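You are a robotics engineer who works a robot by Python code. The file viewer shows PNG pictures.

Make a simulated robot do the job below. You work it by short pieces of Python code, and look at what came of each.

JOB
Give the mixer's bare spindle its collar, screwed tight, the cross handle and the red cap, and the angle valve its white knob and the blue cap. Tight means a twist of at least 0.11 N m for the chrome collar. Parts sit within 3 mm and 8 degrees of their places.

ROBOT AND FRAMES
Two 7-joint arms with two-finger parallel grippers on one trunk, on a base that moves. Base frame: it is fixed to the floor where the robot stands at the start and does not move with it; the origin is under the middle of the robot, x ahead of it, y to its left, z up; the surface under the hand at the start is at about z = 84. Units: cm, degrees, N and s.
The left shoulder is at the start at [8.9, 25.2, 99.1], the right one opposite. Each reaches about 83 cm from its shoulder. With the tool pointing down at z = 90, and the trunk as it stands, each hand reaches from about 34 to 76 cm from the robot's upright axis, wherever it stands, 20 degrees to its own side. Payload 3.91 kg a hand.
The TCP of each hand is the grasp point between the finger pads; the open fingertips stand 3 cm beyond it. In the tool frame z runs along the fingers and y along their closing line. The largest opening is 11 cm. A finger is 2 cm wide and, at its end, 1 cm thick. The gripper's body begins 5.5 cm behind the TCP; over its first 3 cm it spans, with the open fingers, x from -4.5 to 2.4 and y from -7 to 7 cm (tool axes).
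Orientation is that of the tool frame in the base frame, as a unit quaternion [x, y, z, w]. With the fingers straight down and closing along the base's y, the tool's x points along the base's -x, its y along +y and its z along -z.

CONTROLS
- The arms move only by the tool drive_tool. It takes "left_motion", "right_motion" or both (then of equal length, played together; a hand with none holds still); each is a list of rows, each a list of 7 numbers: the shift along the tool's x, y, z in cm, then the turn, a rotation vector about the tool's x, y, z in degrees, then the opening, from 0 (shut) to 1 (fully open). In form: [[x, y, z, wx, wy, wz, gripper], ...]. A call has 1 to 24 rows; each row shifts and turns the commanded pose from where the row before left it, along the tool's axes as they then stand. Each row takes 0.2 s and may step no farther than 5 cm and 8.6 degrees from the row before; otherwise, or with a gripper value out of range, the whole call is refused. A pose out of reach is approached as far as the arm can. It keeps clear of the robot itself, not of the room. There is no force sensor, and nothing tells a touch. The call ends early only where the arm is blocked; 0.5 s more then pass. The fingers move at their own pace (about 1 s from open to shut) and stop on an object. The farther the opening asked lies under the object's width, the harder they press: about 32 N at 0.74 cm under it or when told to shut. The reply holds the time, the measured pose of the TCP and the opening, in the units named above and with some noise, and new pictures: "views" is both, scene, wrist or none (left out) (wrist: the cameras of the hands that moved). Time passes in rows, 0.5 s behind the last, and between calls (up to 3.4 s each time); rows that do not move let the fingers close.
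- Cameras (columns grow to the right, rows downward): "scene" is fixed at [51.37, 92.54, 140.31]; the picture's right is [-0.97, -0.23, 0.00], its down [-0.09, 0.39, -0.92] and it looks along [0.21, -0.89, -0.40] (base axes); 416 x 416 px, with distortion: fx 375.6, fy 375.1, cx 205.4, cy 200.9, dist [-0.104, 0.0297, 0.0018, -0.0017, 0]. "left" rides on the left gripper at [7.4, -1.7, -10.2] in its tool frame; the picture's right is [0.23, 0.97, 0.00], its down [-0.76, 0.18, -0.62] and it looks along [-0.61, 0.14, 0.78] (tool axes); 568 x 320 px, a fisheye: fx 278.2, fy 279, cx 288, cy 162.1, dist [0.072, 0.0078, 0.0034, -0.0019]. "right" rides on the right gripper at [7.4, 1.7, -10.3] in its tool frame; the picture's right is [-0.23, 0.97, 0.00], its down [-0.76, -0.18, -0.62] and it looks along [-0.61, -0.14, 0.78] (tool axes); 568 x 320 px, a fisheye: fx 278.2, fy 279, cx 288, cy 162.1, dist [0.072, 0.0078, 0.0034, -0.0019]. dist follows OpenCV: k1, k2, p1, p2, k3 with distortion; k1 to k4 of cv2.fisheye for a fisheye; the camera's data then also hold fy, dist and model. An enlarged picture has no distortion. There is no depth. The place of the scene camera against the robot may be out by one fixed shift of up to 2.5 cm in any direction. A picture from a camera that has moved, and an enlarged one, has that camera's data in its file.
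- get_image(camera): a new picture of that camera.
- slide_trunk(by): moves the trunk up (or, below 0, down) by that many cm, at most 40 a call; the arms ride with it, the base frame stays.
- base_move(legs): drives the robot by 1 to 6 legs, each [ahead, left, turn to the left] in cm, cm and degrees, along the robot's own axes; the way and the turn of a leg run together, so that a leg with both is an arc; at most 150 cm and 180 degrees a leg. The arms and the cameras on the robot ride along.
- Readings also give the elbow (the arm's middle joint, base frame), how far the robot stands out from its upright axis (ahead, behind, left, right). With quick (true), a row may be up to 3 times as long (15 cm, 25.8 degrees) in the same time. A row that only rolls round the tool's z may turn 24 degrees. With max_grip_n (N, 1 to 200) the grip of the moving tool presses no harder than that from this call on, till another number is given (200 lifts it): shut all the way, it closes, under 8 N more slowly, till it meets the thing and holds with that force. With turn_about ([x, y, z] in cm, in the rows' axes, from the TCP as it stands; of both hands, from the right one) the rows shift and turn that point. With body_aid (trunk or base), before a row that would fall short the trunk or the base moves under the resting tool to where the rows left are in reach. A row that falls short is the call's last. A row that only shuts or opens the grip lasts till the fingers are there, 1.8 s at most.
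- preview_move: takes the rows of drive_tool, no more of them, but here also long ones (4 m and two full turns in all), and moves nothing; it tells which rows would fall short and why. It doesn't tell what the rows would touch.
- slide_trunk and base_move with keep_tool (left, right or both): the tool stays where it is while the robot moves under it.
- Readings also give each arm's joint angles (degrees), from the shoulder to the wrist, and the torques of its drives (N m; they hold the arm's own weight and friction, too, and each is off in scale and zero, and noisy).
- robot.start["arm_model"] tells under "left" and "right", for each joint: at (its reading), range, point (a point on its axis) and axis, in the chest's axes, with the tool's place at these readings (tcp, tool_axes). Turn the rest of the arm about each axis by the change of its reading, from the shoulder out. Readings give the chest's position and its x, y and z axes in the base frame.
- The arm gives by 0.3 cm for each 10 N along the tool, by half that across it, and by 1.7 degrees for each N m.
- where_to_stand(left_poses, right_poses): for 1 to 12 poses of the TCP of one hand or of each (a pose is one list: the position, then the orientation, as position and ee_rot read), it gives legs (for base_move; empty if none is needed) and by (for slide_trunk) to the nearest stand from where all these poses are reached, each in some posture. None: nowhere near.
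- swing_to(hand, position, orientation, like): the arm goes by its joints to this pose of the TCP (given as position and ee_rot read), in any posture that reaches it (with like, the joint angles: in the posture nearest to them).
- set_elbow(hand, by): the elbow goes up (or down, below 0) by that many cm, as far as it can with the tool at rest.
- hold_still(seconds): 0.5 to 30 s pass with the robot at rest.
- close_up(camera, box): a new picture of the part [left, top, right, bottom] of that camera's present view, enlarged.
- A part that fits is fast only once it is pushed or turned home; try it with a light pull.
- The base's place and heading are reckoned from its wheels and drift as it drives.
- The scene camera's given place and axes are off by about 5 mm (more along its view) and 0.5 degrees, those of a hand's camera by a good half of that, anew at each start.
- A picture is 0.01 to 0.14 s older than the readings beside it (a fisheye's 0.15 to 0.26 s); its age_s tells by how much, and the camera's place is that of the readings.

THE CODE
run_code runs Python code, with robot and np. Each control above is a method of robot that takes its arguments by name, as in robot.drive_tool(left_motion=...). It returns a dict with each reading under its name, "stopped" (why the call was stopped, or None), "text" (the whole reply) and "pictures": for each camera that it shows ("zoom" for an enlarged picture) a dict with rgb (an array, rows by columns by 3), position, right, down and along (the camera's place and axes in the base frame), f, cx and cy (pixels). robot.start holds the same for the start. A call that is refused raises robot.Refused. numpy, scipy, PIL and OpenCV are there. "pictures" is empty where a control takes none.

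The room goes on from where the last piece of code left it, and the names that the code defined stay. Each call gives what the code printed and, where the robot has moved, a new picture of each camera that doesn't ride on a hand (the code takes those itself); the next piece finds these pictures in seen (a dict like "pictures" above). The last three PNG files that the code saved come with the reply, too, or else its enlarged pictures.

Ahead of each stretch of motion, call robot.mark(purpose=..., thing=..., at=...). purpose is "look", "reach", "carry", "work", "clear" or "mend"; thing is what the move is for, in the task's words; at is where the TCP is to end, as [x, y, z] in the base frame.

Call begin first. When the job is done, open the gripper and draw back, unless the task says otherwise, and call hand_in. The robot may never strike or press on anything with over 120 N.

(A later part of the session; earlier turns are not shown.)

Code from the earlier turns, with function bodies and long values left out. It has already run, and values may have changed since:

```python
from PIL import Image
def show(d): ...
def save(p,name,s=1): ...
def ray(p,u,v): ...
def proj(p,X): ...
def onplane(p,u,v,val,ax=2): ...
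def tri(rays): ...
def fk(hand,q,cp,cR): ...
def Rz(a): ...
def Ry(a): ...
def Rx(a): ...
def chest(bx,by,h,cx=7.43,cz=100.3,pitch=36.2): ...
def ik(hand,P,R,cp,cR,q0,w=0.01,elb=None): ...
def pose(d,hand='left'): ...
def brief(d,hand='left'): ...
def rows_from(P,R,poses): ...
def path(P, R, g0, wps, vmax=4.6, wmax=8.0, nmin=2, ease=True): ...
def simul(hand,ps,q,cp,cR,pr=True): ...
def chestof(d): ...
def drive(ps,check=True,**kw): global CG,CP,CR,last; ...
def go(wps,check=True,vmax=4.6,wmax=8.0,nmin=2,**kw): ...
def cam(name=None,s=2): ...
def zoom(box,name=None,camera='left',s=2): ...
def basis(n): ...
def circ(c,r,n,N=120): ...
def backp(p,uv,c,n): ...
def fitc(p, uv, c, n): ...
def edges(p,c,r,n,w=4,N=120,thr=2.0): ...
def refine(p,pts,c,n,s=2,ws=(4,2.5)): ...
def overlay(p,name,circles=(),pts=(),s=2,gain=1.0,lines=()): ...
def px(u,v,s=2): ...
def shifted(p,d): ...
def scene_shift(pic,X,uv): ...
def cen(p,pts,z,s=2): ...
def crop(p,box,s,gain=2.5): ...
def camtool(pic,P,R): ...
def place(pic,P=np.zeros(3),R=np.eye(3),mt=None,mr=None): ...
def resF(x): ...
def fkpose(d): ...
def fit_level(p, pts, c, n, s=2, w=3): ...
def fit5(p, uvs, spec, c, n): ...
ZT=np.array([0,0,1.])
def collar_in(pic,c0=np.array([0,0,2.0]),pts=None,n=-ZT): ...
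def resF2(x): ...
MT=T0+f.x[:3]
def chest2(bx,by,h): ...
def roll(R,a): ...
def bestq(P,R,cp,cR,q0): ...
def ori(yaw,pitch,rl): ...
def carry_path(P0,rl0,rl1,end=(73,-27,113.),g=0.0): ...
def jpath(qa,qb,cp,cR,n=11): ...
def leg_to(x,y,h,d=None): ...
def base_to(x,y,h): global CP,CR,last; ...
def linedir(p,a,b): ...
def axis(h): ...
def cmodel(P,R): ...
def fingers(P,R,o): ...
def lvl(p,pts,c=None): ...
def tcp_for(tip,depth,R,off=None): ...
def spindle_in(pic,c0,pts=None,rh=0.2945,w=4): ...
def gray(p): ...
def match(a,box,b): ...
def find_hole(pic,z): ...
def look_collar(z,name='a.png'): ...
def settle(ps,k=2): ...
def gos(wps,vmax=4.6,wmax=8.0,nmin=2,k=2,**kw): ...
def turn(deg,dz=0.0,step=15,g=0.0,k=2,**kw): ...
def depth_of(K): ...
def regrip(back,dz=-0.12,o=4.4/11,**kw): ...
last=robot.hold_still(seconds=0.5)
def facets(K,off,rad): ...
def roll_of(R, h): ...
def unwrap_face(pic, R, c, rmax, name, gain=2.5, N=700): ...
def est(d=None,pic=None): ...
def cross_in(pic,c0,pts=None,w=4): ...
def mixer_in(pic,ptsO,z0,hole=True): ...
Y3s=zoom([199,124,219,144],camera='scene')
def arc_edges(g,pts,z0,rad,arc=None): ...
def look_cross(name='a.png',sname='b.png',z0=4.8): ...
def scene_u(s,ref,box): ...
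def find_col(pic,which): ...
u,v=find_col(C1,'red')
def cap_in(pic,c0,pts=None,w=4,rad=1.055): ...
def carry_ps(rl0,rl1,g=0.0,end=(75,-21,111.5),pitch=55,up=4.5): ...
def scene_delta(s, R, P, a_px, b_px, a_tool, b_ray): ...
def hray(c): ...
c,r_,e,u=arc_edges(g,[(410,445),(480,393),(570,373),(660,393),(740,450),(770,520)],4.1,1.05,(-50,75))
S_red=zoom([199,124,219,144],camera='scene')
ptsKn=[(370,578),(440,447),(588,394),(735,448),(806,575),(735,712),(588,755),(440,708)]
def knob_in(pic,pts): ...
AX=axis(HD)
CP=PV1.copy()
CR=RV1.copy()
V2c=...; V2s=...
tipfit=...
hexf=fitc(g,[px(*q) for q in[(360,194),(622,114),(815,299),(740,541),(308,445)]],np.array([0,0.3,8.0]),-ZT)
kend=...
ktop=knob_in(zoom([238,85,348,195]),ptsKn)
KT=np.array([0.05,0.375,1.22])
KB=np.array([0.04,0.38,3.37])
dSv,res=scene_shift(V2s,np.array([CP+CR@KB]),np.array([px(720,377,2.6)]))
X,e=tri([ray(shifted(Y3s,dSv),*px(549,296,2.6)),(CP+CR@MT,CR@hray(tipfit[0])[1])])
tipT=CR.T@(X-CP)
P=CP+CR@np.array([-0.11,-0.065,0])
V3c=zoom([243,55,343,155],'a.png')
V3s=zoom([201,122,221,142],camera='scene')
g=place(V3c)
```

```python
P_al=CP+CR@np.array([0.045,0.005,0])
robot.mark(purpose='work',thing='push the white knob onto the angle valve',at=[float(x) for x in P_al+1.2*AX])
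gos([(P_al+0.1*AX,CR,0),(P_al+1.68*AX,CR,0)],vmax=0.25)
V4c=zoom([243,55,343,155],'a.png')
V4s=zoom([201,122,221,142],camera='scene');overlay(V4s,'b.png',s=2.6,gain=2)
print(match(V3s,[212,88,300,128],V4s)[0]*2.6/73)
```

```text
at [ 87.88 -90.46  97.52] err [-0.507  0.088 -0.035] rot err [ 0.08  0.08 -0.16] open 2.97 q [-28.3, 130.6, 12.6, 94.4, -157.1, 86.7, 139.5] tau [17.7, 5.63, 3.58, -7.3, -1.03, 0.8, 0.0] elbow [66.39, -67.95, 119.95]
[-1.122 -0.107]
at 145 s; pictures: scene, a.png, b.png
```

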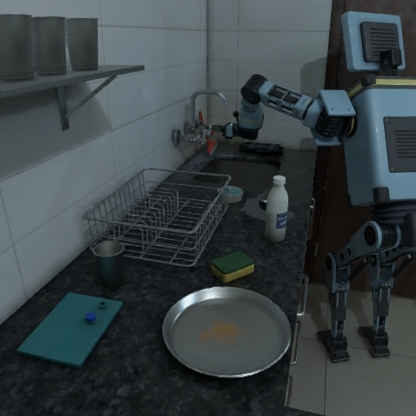

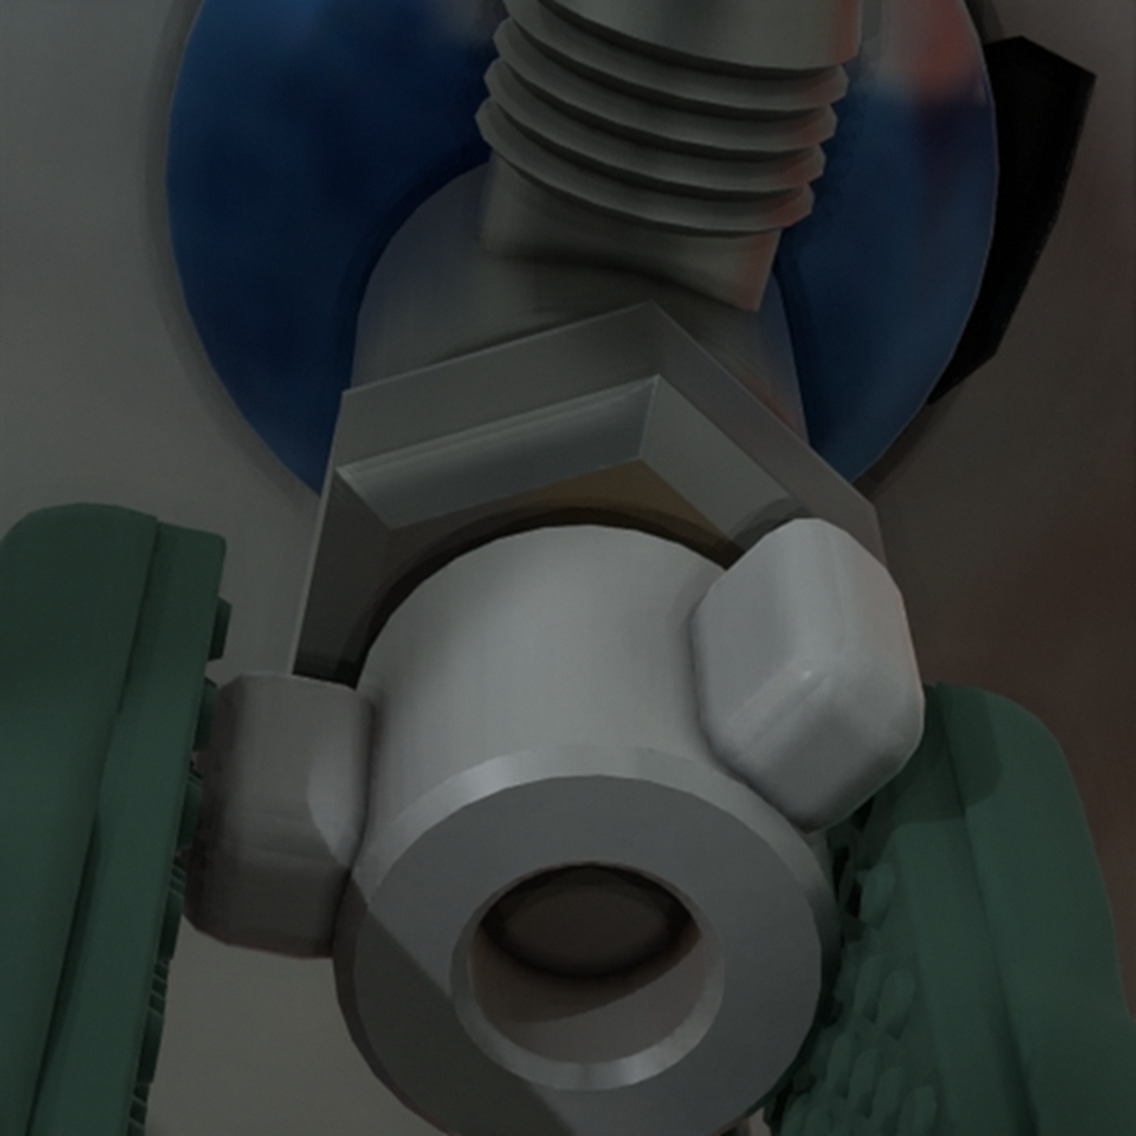

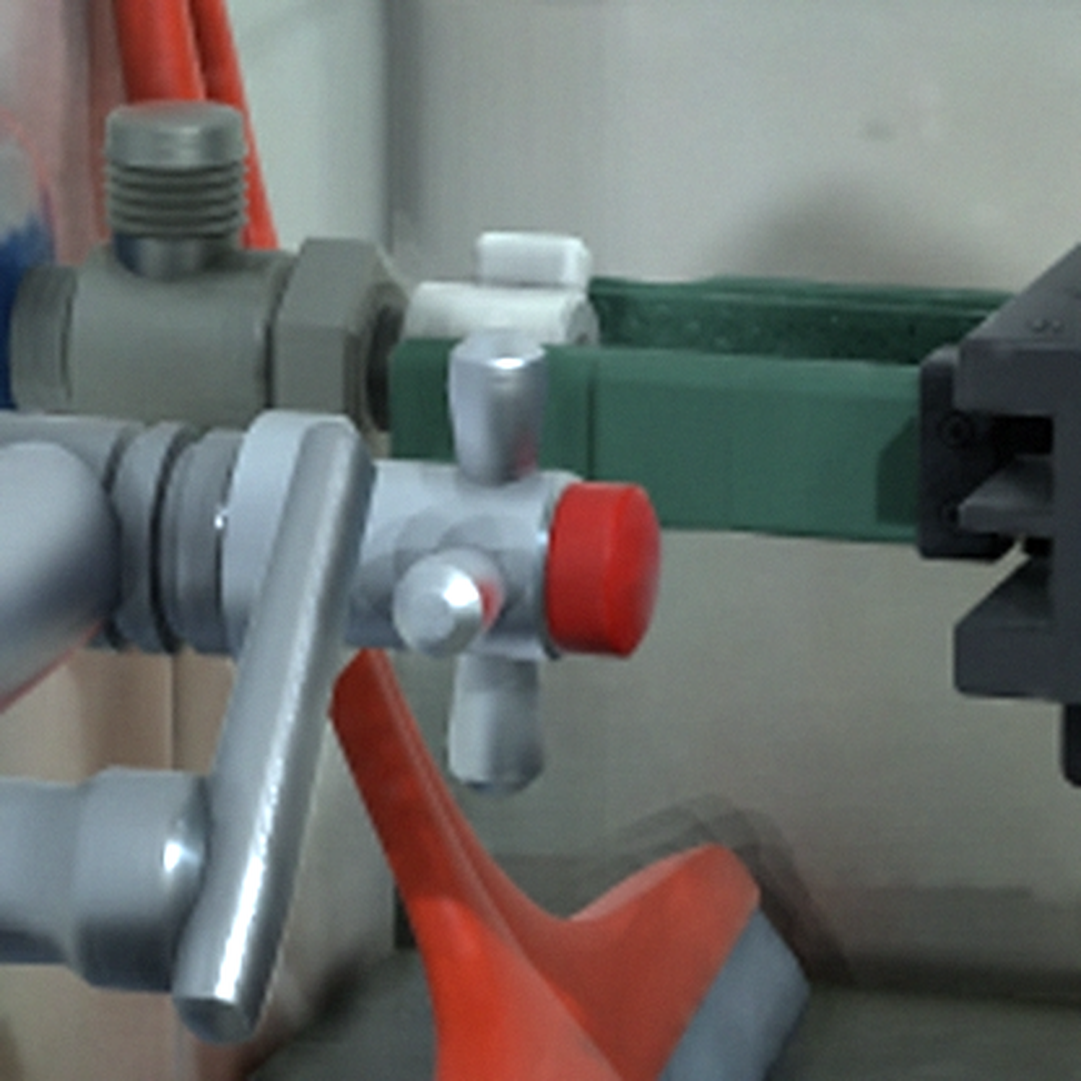

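```python
import inspect
robot.mark(purpose='work',thing='white knob: press home on the angle valve',at=list(P_al+1.95*AX))
gos([(P_al+1.95*AX,CR,0.0)],vmax=1.0,k=2)
print('along',(pose(last)[0]-P_al)@AX, (est()-P_al)@AX)
V5s=zoom([201,122,221,142],'V5s.png','scene',2.6)
V5c=zoom([243,55,343,155],'V5c.png')
b=[int(180/2.6),int(85/2.6),int(300/2.6),int(140/2.6)]
print(V4s['rgb'].shape, match(V4s,[180,85,230,110],V5s))
```

```text
at [ 87.88 -90.46  97.53] err [-0.777  0.108 -0.025] rot err [ 0.09  0.24 -0.32] open 2.97 q [-28.4, 130.7, 12.7, 94.3, -157.1, 86.6, 139.5] tau [18.04, 5.02, 3.51, -8.73, -1.31, 0.62, -0.07] elbow [65.96, -68.01, 119.72]
along 1.1674953661758634 1.1329938751413657
(416, 416, 3) (array([0., 0.]), 0.9980252981185913)
at 146 s; pictures: scene, V5s.png, V5c.png
```

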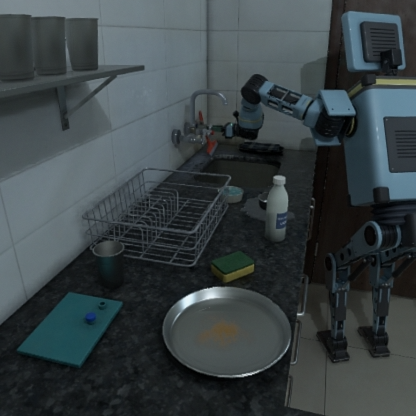

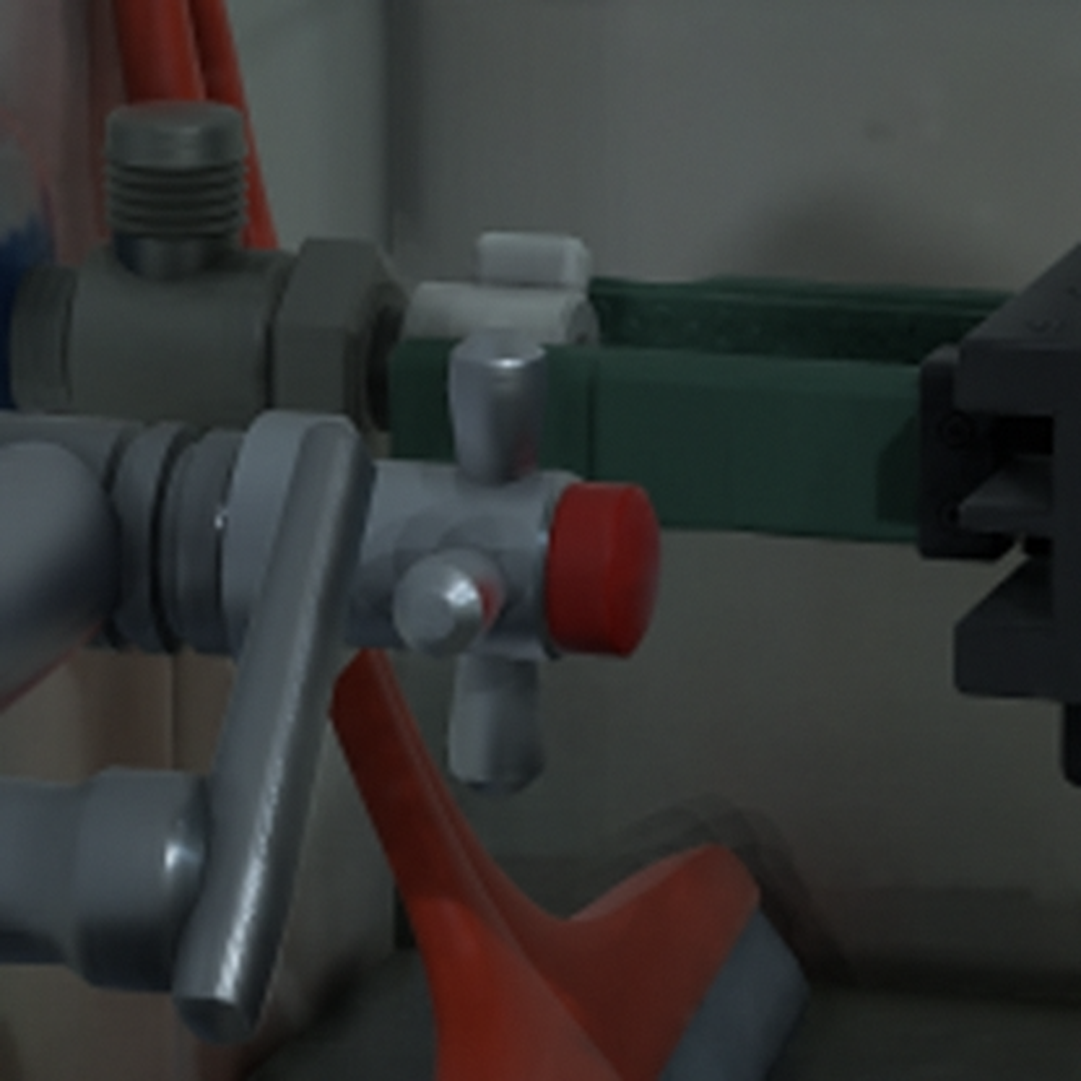

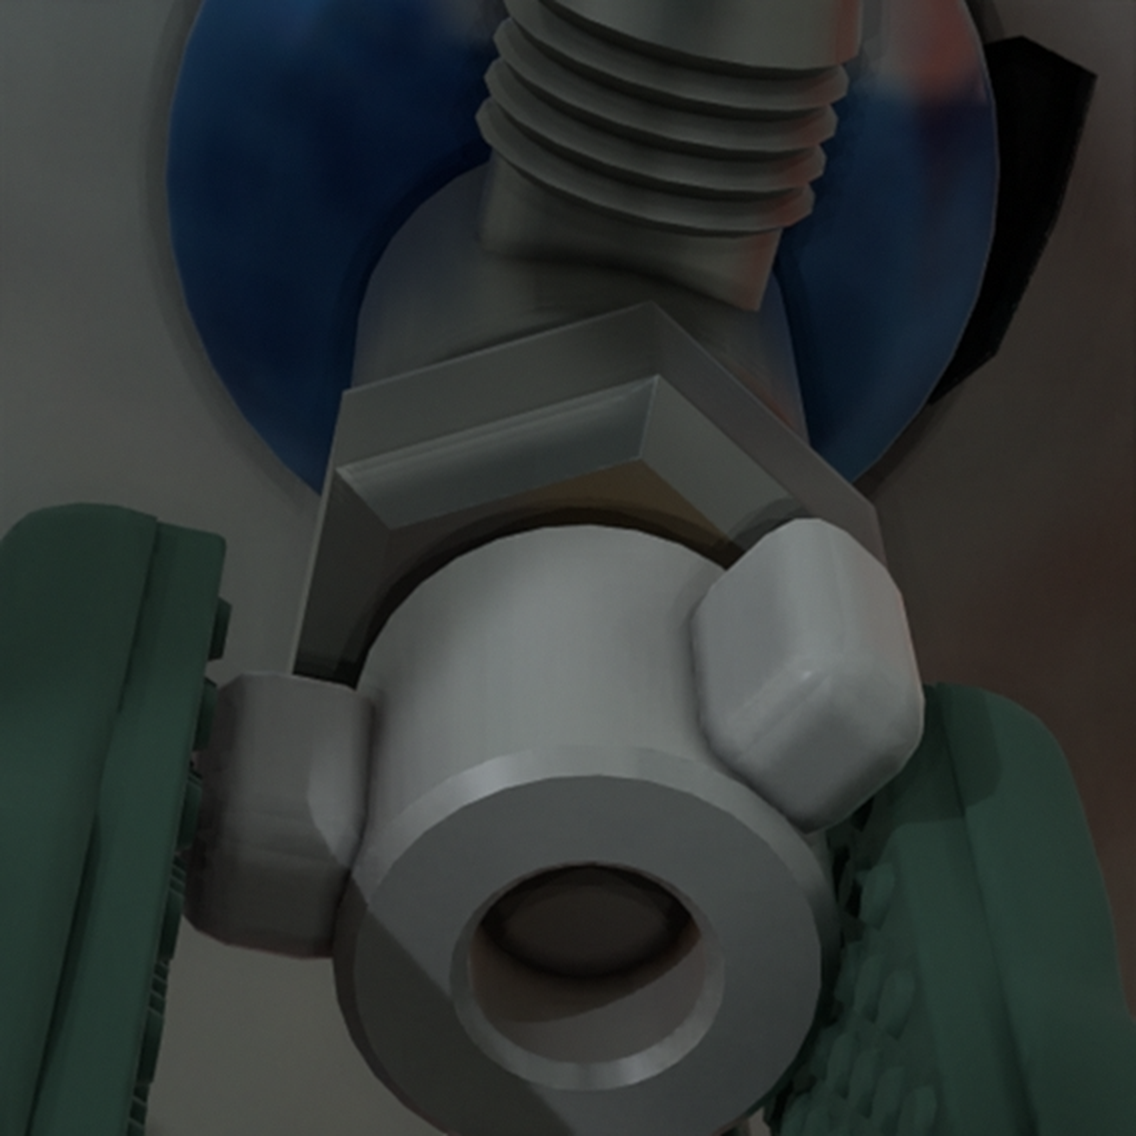

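```python
robot.mark(purpose='work',thing='white knob: light pull check',at=list(P_al+1.03*AX))
gos([(P_al+1.03*AX,CR,0.0)],vmax=1.0,k=2)
print('along',(pose(last)[0]-P_al)@AX, (est()-P_al)@AX)
V6s=zoom([201,122,221,142],'V6s.png','scene',2.6)
V6c=zoom([243,55,343,155],'V6c.png')
print(match(V4s,[180,85,230,110],V6s), match(V5c,[230,0,440,130],V6c))
```

```text
at [ 87.88 -90.46  97.53] err [ 0.141  0.039 -0.025] rot err [ 0.    0.08 -0.24] open 2.97 q [-28.1, 130.7, 12.7, 94.8, -157.0, 87.0, 139.4] tau [17.22, 8.13, 5.1, -3.63, -1.15, 1.0, -0.03] elbow [65.94, -67.94, 120.18]
along 1.1674953661758634 1.1244273241789395
(array([0., 0.]), 0.997840940952301) (array([0.25, 0.  ]), 0.9975196719169617)
at 147 s; pictures: scene, V6s.png, V6c.png
```

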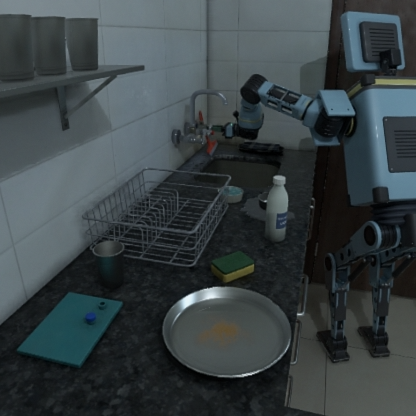

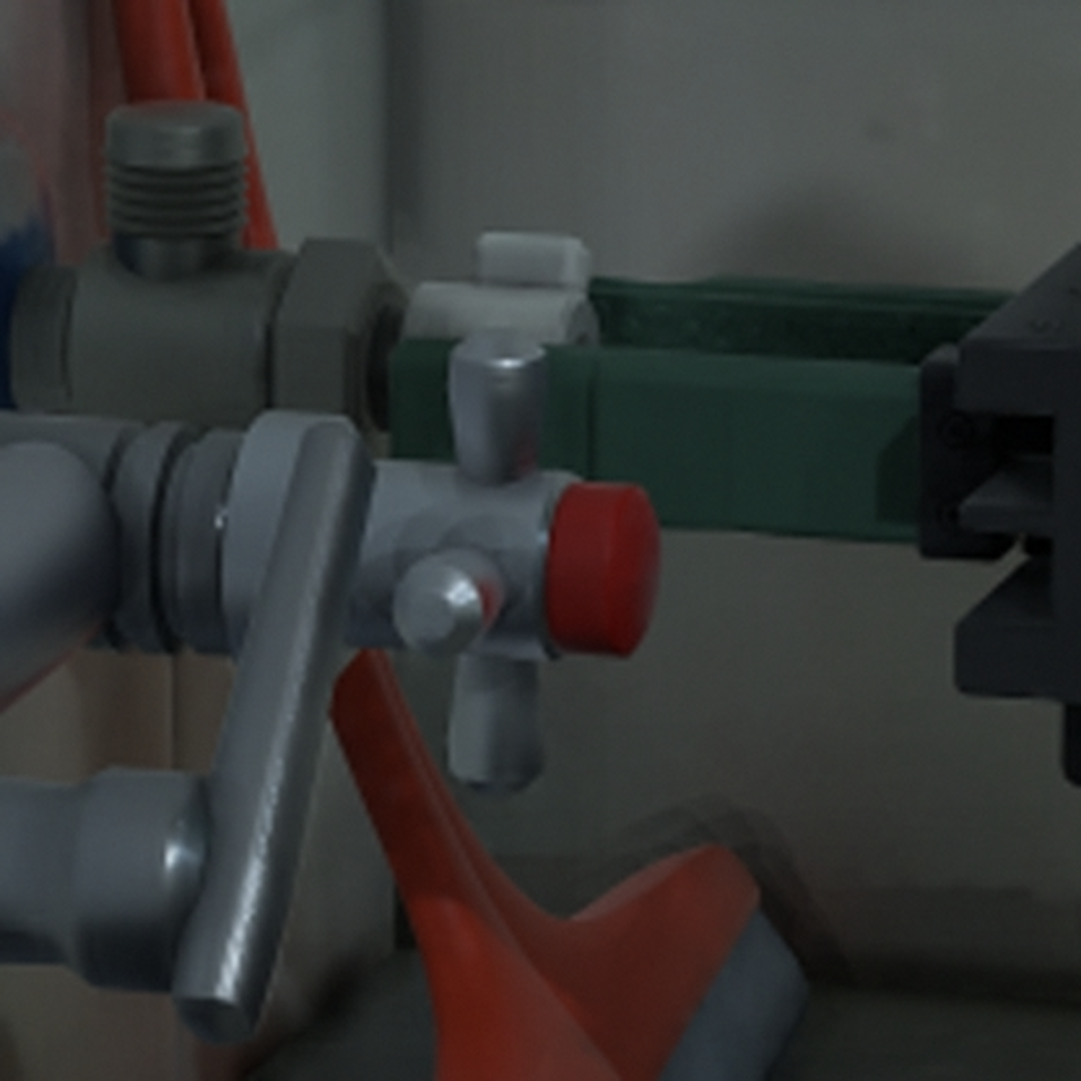

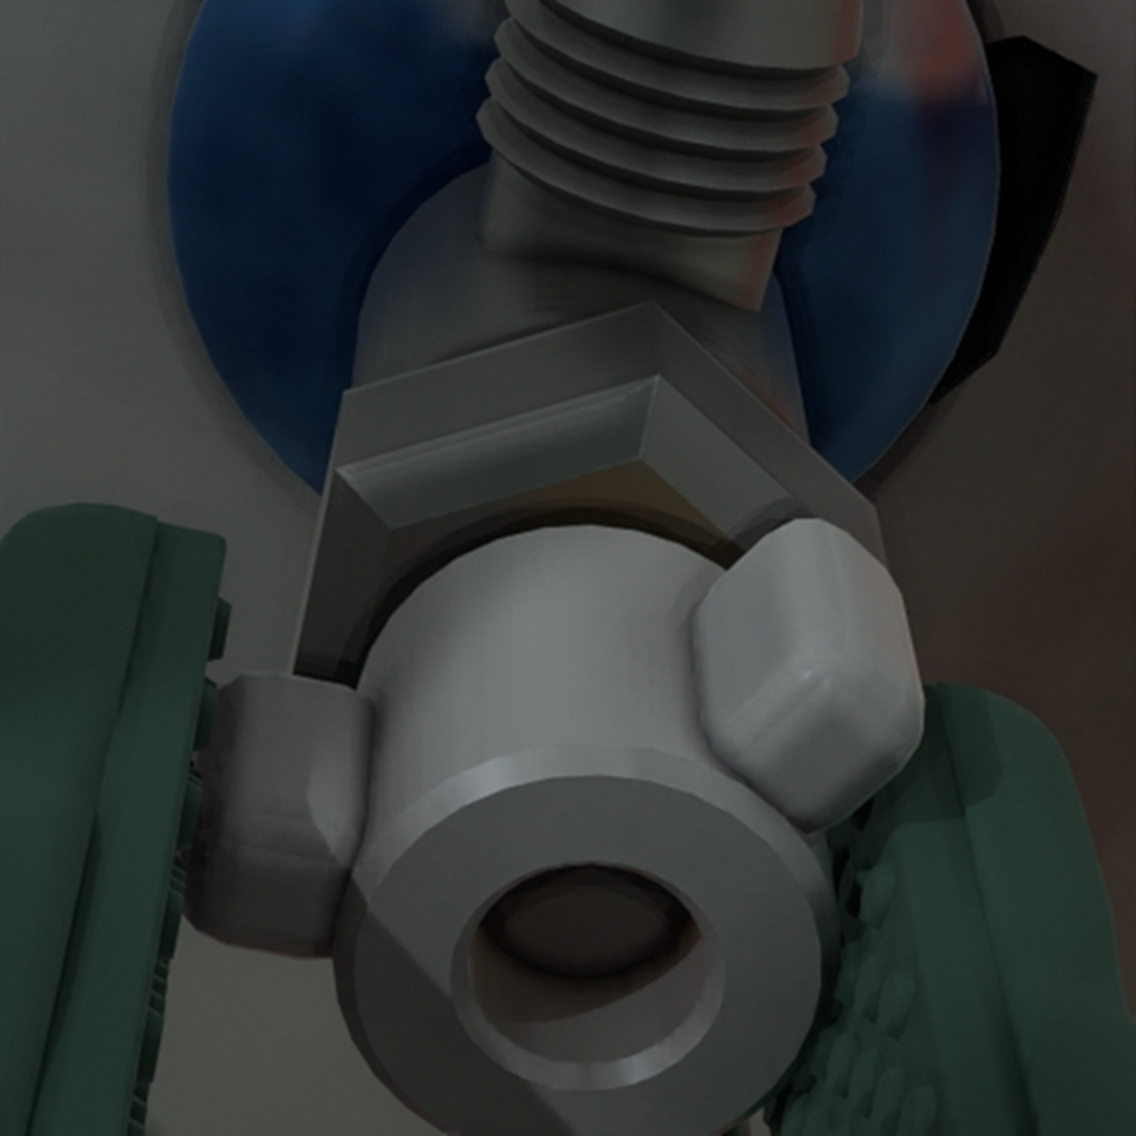

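```python
res=cross_in(V6c,[0,0.37,1.3],pts=[(822,960),(760,835),(590,775),(430,840),(358,990),(420,1120),(770,1090)])
print(res)
Pk,Rk=pose(last)
KN=Pk+Rk@res[0][0]; print('knob face',KN, Rk@res[0][1])
R_h=CR.copy()
robot.mark(purpose='clear',thing='white knob',at=[69.5,-85,111])
Pn=P_al+1.17*AX
ps=[(Pn,R_h,0.0),(Pn,R_h,4.4/11)]
ps2=path(Pn,R_h,4.4/11,[(Pn-5.5*AX,R_h,4.4/11),(np.array([74,-88,103.]),ori(-8,78,-145),4.0/11),(np.array([69.5,-85,111.]),ori(-12,55,-105),3.8/11)])
print(len(ps2)); 
for p_,r_,g_ in ps2: print(p_.round(1), end=' ')
print(robot.preview_move(left_motion=rows_from(CP,CR,ps+ps2)[:24])['text'])
```

```text
((array([0.078, 0.366, 1.208]), array([ 0.005,  0.001, -1.   ]), 0.0030763626660638144), (array([0.069, 0.368, 1.227]), array([ 0.001,  0.001, -1.   ]), 0.0015626920847218173))
knob face [ 89.055 -90.92   97.607] [-0.997  0.078  0.006]
13
[ 85.4 -90.4  97.6] [ 81.5 -90.   97.6] [ 79.1 -89.6  98.3] [ 77.3 -89.1  99.5] [ 75.7 -88.7 101. ] [ 74.5 -88.2 102.4] [ 73.4 -87.7 103.7] [ 72.4 -87.3 105. ] [ 71.4 -86.8 106.3] [ 70.7 -86.3 107.6] [ 70.  -85.8 109. ] [ 69.6 -85.2 110.4] [ 69.5 -85.  111. ] every row is in reach
at 147 s; pictures: scene
```

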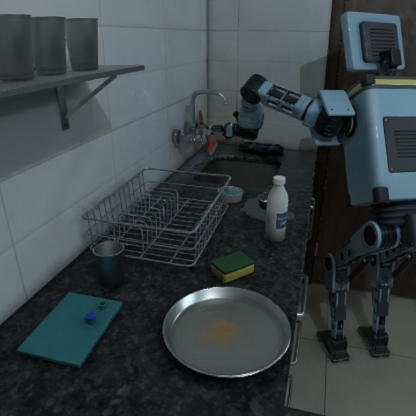

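```python
drive(ps+ps2)
V7s=zoom([201,122,221,142],'V7s.png','scene',2.6)
print(match(V4s,[180,85,230,110],V7s))
```

```text
at [ 69.57 -84.98 111.11] err [0.07 0.02 0.11] rot err [-0.37  0.14 -0.1 ] open 3.82 q [24.1, 132.1, 8.5, 129.2, -110.0, 81.0, 38.4] tau [8.89, 10.64, 5.6, -4.69, -0.91, 0.38, 0.05] elbow [60.85, -53.71, 133.0]
(array([0.75, 0.  ]), 0.906184732913971)
at 151 s; pictures: scene, V7s.png
```

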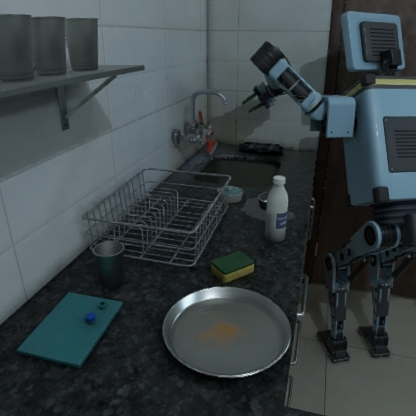

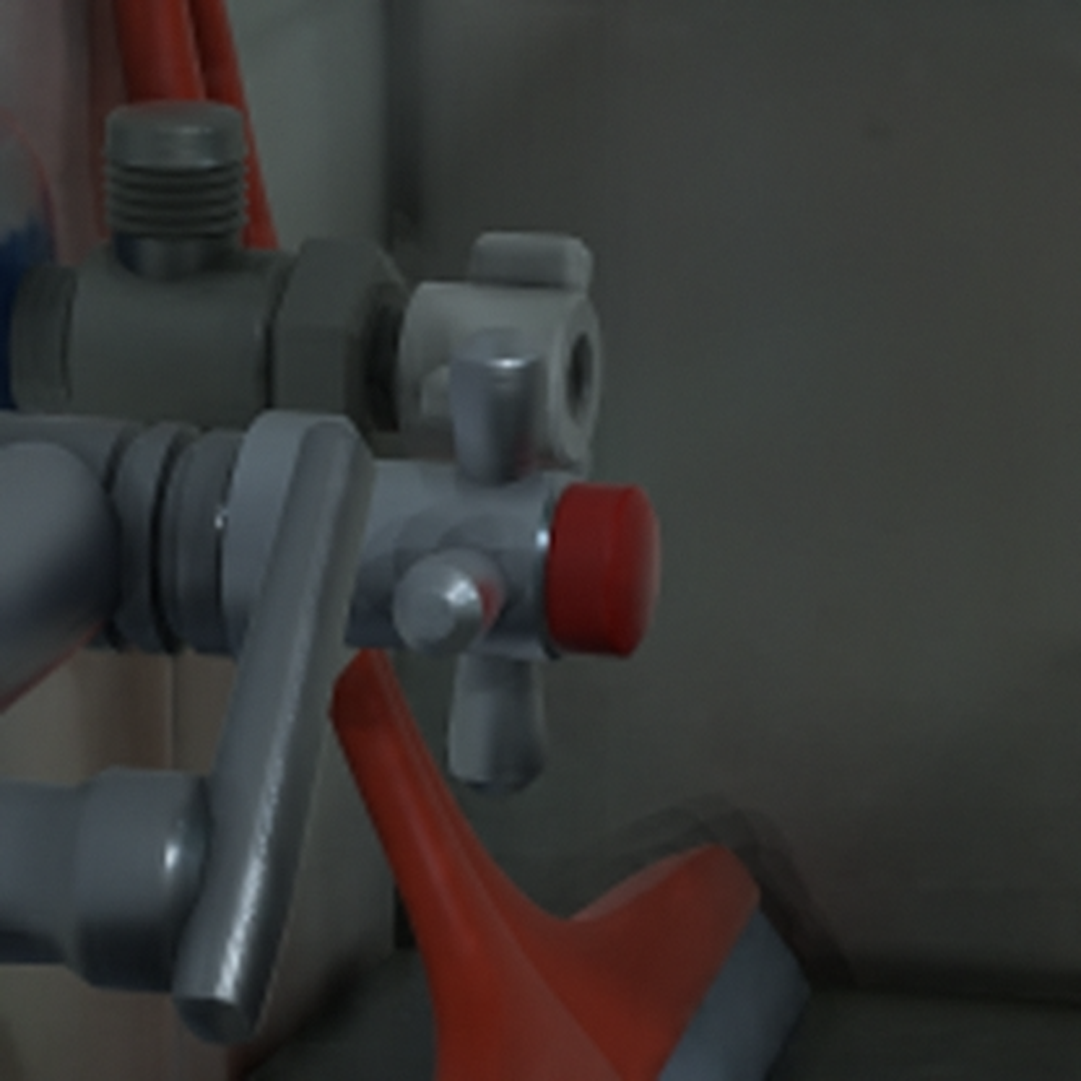

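```python
import os,glob
print(sorted(glob.glob('*.png'),key=os.path.getmtime)[-22:])
names=[k for k,v in globals().items() if isinstance(v,dict) and 'rgb' in v]
print(names[-25:])
```

```text
['c.png', 'a.png', 'b.png', 'V5s.png', 'V5c.png', 'V6s.png', 'V6c.png', 'V7s.png']
['S_red', 'ak', 'N1', 'N1c', 'N1s', 'n1', 'ns', 'N2c', 'V1', 'V1k', 'V1m', 'v1', 'v1f', 'V2', 'V2c', 'V2s', 'V3c', 'V3s', 'V4c', 'V4s', 'V5s', 'V5c', 'V6s', 'V6c', 'V7s']
at 151 s; pictures: none, as the robot has not moved
```

```python
def bright(p,g=1.8): return np.clip(p['rgb'].astype(float)*g,0,255).astype(np.uint8)
Image.fromarray(bright(V2s)).resize((1081,1081),Image.LANCZOS).save('a.png')
Image.fromarray(bright(V7s)).resize((1081,1081),Image.LANCZOS).save('b.png')
Image.fromarray(bright(V2c)).resize((1136,1136),Image.LANCZOS).save('c.png')
```

```text
at 151 s; pictures: a.png, b.png, c.png
```

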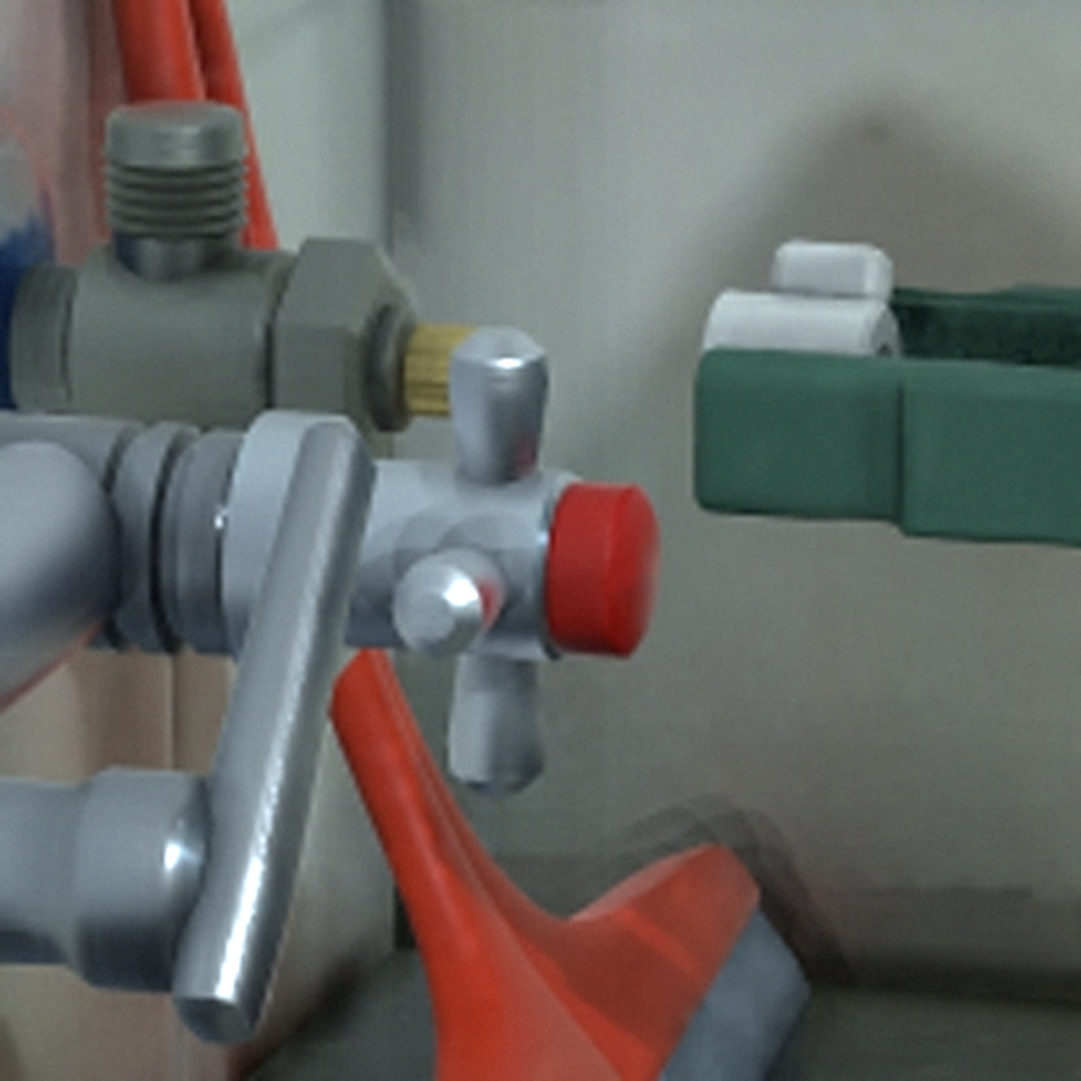

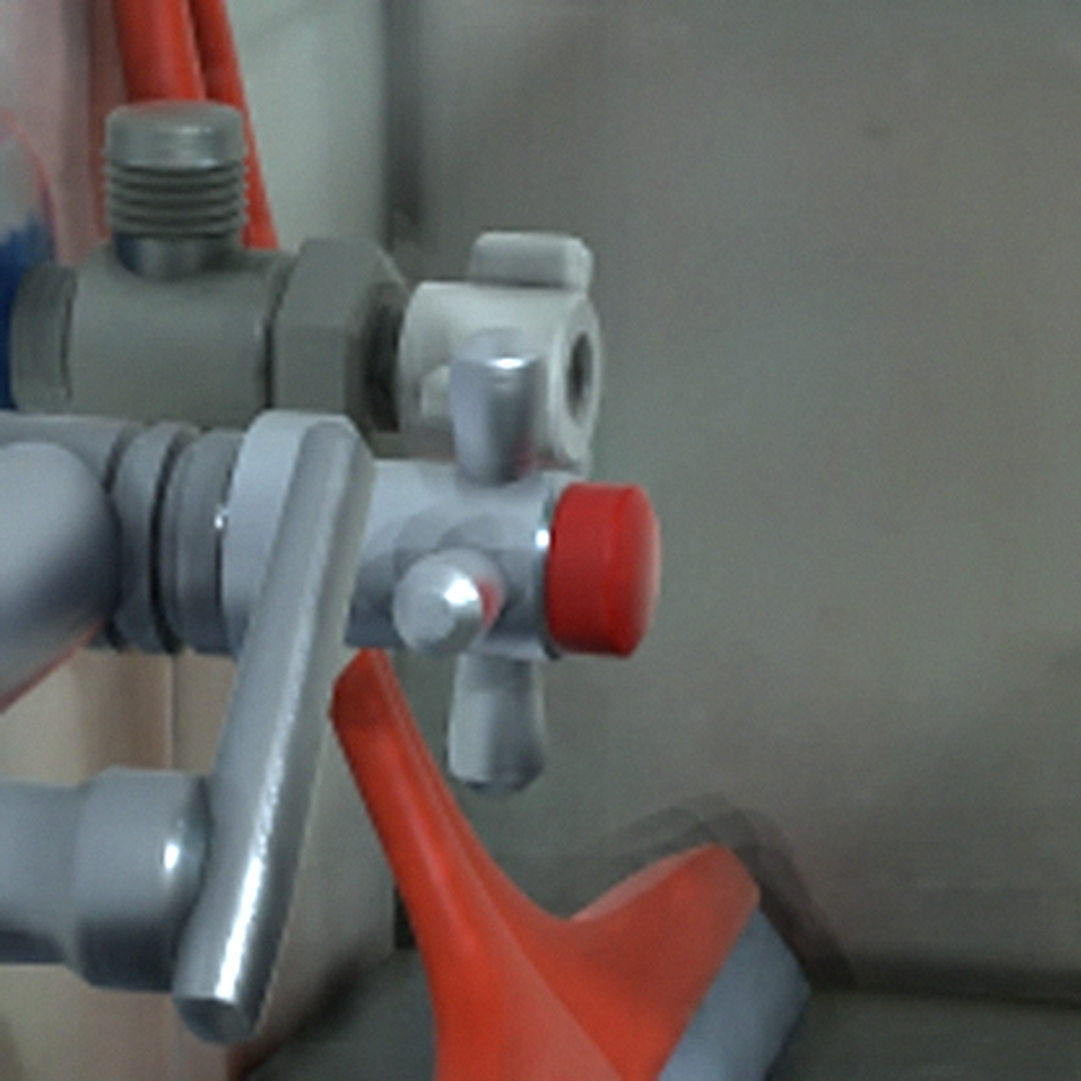

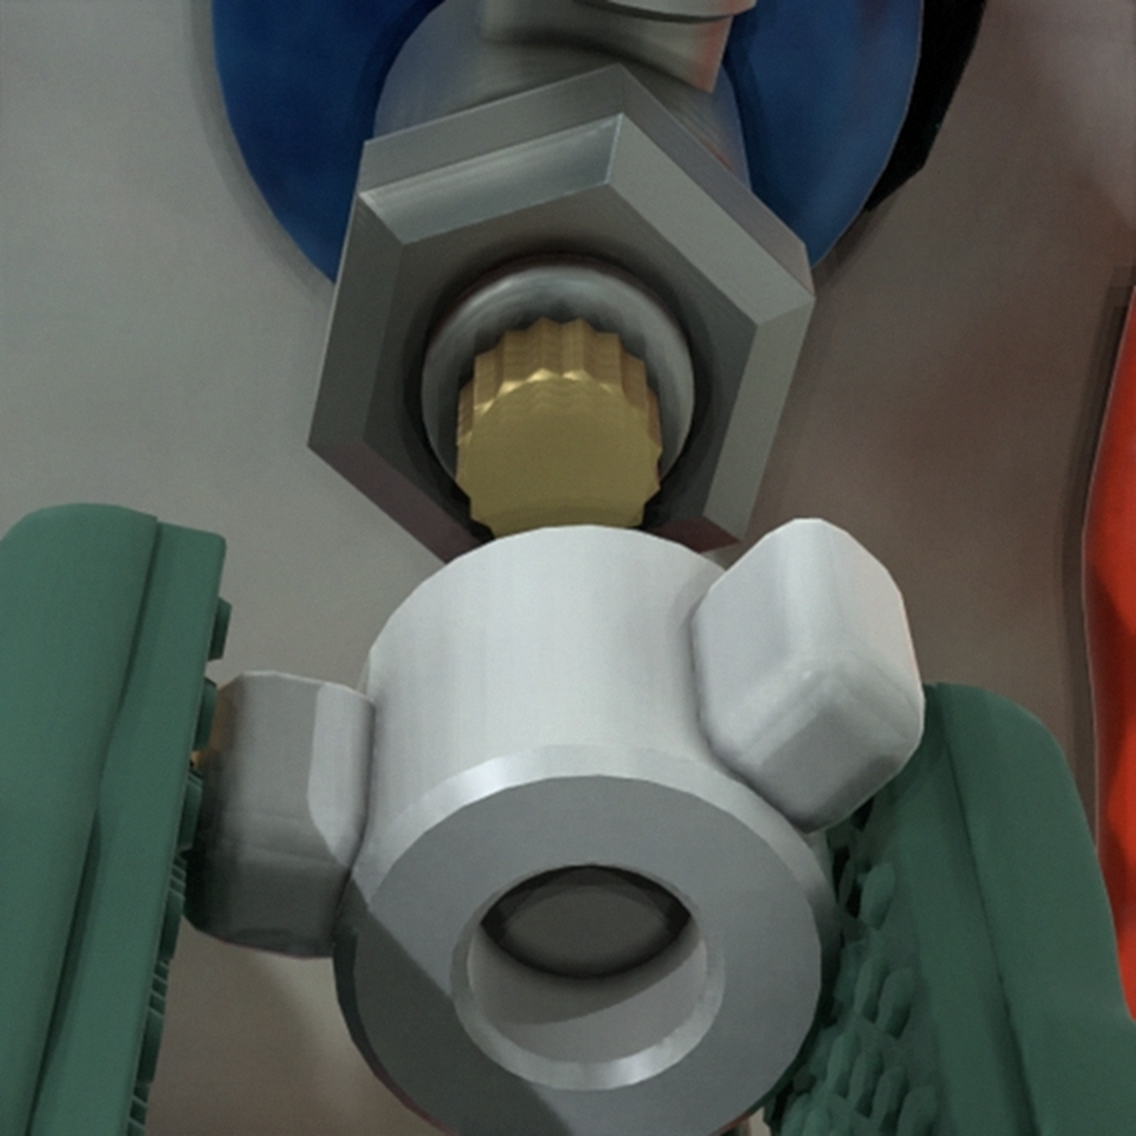

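```python
robot.mark(purpose='reach',thing='blue cap',at=[88,38,89.2])
base_to(14.6,6,-71)
B0=cam('a.png')
u,v=find_col(B0,'blue') if True else (0,0)
print(u,v,last['left_elbow'])
S_b=zoom([70,290,120,340],'b.png','scene',2)
```

```text
None [14.42, 4.77, -71.1] [ 73.84 -21.67 111.02] [24.2, 132.0, 8.4, 129.2, -110.1, 81.1, 38.5] 3.82
Traceback (most recent call last):
  File "code112", line 4, in <module>
    u,v=find_col(B0,'blue') if True else (0,0)
        ~~~~~~~~^^^^^^^^^^^
  File "code83", line 8, in find_col
    lab,k=ndi.label(m);i=np.argmax(ndi.sum(m,lab,range(1,k+1)))+1;v,u=ndi.center_of_mass(ndi.binary_fill_holes(lab==i));return u,v
                         ~~~~~~~~~^^^^^^^^^^^^^^^^^^^^^^^^^^^^^
ValueError: attempt to get argmax of an empty sequence
at 154 s; pictures: scene, a.png
```

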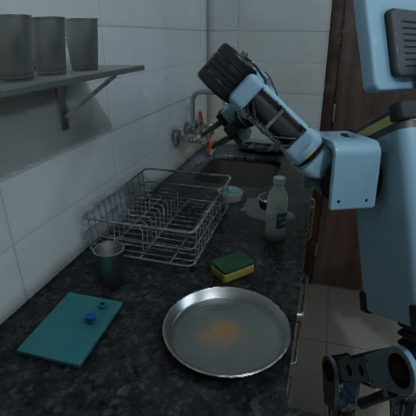

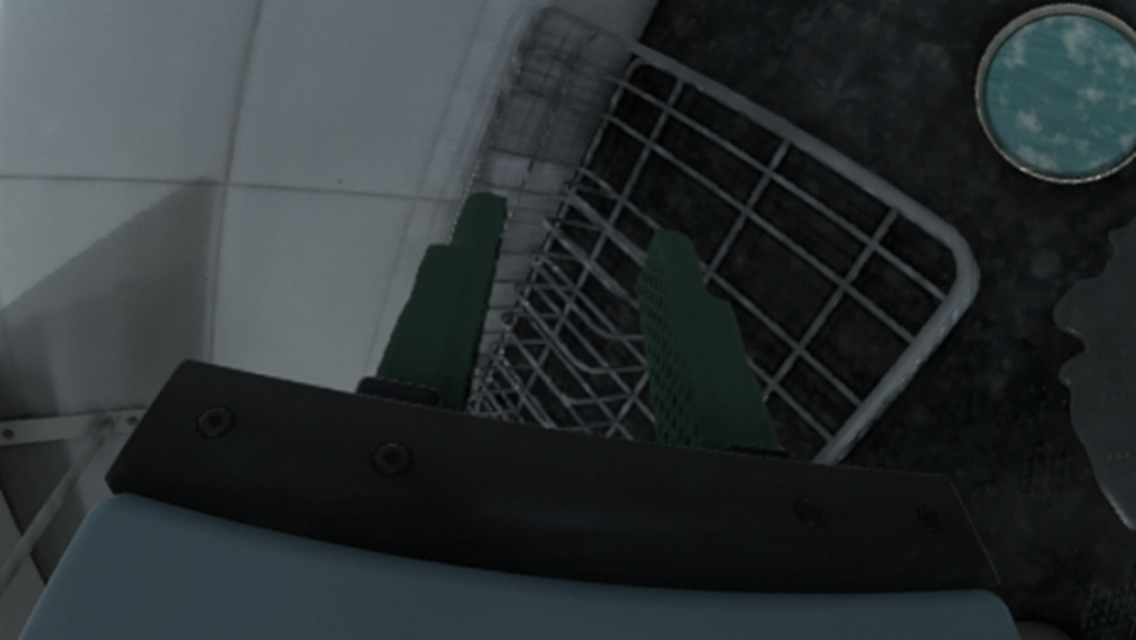

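```python
S_b=zoom([72,292,116,336],'b.png','scene',2)
u,v=find_col(S_b,'blue');print(u,v)
Xb=onplane(S_b,u,v,86.95) if True else None
print(Xb)
try:
    u2,v2=find_col(S_red,'red');print('red in scene',onplane(S_red,u2,v2,86.95))
except Exception as e: print(e)
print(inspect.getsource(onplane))
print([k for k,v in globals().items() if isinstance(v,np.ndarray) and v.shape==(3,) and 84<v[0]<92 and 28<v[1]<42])
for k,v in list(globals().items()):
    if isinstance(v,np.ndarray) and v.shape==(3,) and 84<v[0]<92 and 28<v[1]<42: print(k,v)
```

```text
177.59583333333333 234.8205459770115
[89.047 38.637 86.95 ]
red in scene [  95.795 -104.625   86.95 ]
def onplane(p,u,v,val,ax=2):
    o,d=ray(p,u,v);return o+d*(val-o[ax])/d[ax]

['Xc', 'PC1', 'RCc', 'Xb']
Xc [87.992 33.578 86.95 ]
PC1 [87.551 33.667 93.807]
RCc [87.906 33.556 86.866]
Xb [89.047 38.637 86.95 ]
at 154 s; pictures: b.png
```

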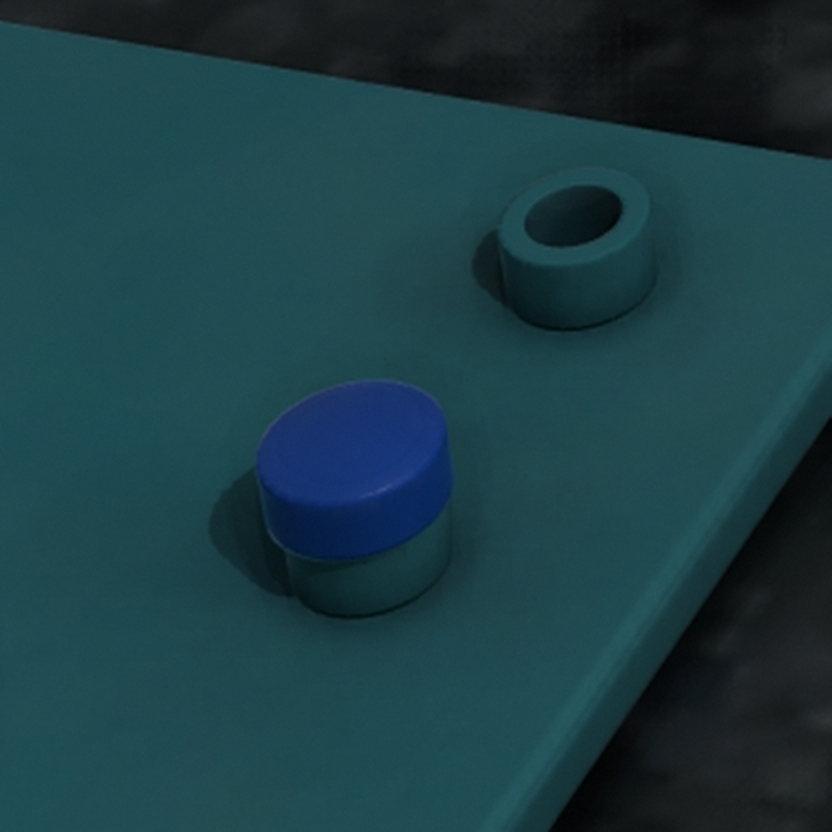

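```python
hb=onplane(S_b,*px(368,617),85.2);hr=onplane(S_b,*px(585,330),85.2);print(hb-hr)
cb=onplane(S_b,*px(352,441),86.9);print('blue top scene',cb,'red holder top',onplane(S_b,*px(574,215),86.12))
P,R=pose(last)
Bz=zoom([200,0,568,208],'a.png')
Sz=zoom([150,150,290,290],'b.png','scene',2.6)
Sf=zoom([190,105,250,165],'c.png','scene',2.6)
```

```text
[0.063 5.086 0.   ]
blue top scene [89.373 38.154 86.9  ] red holder top [89.346 33.06  86.12 ]
at 154 s; pictures: a.png, b.png, c.png
```

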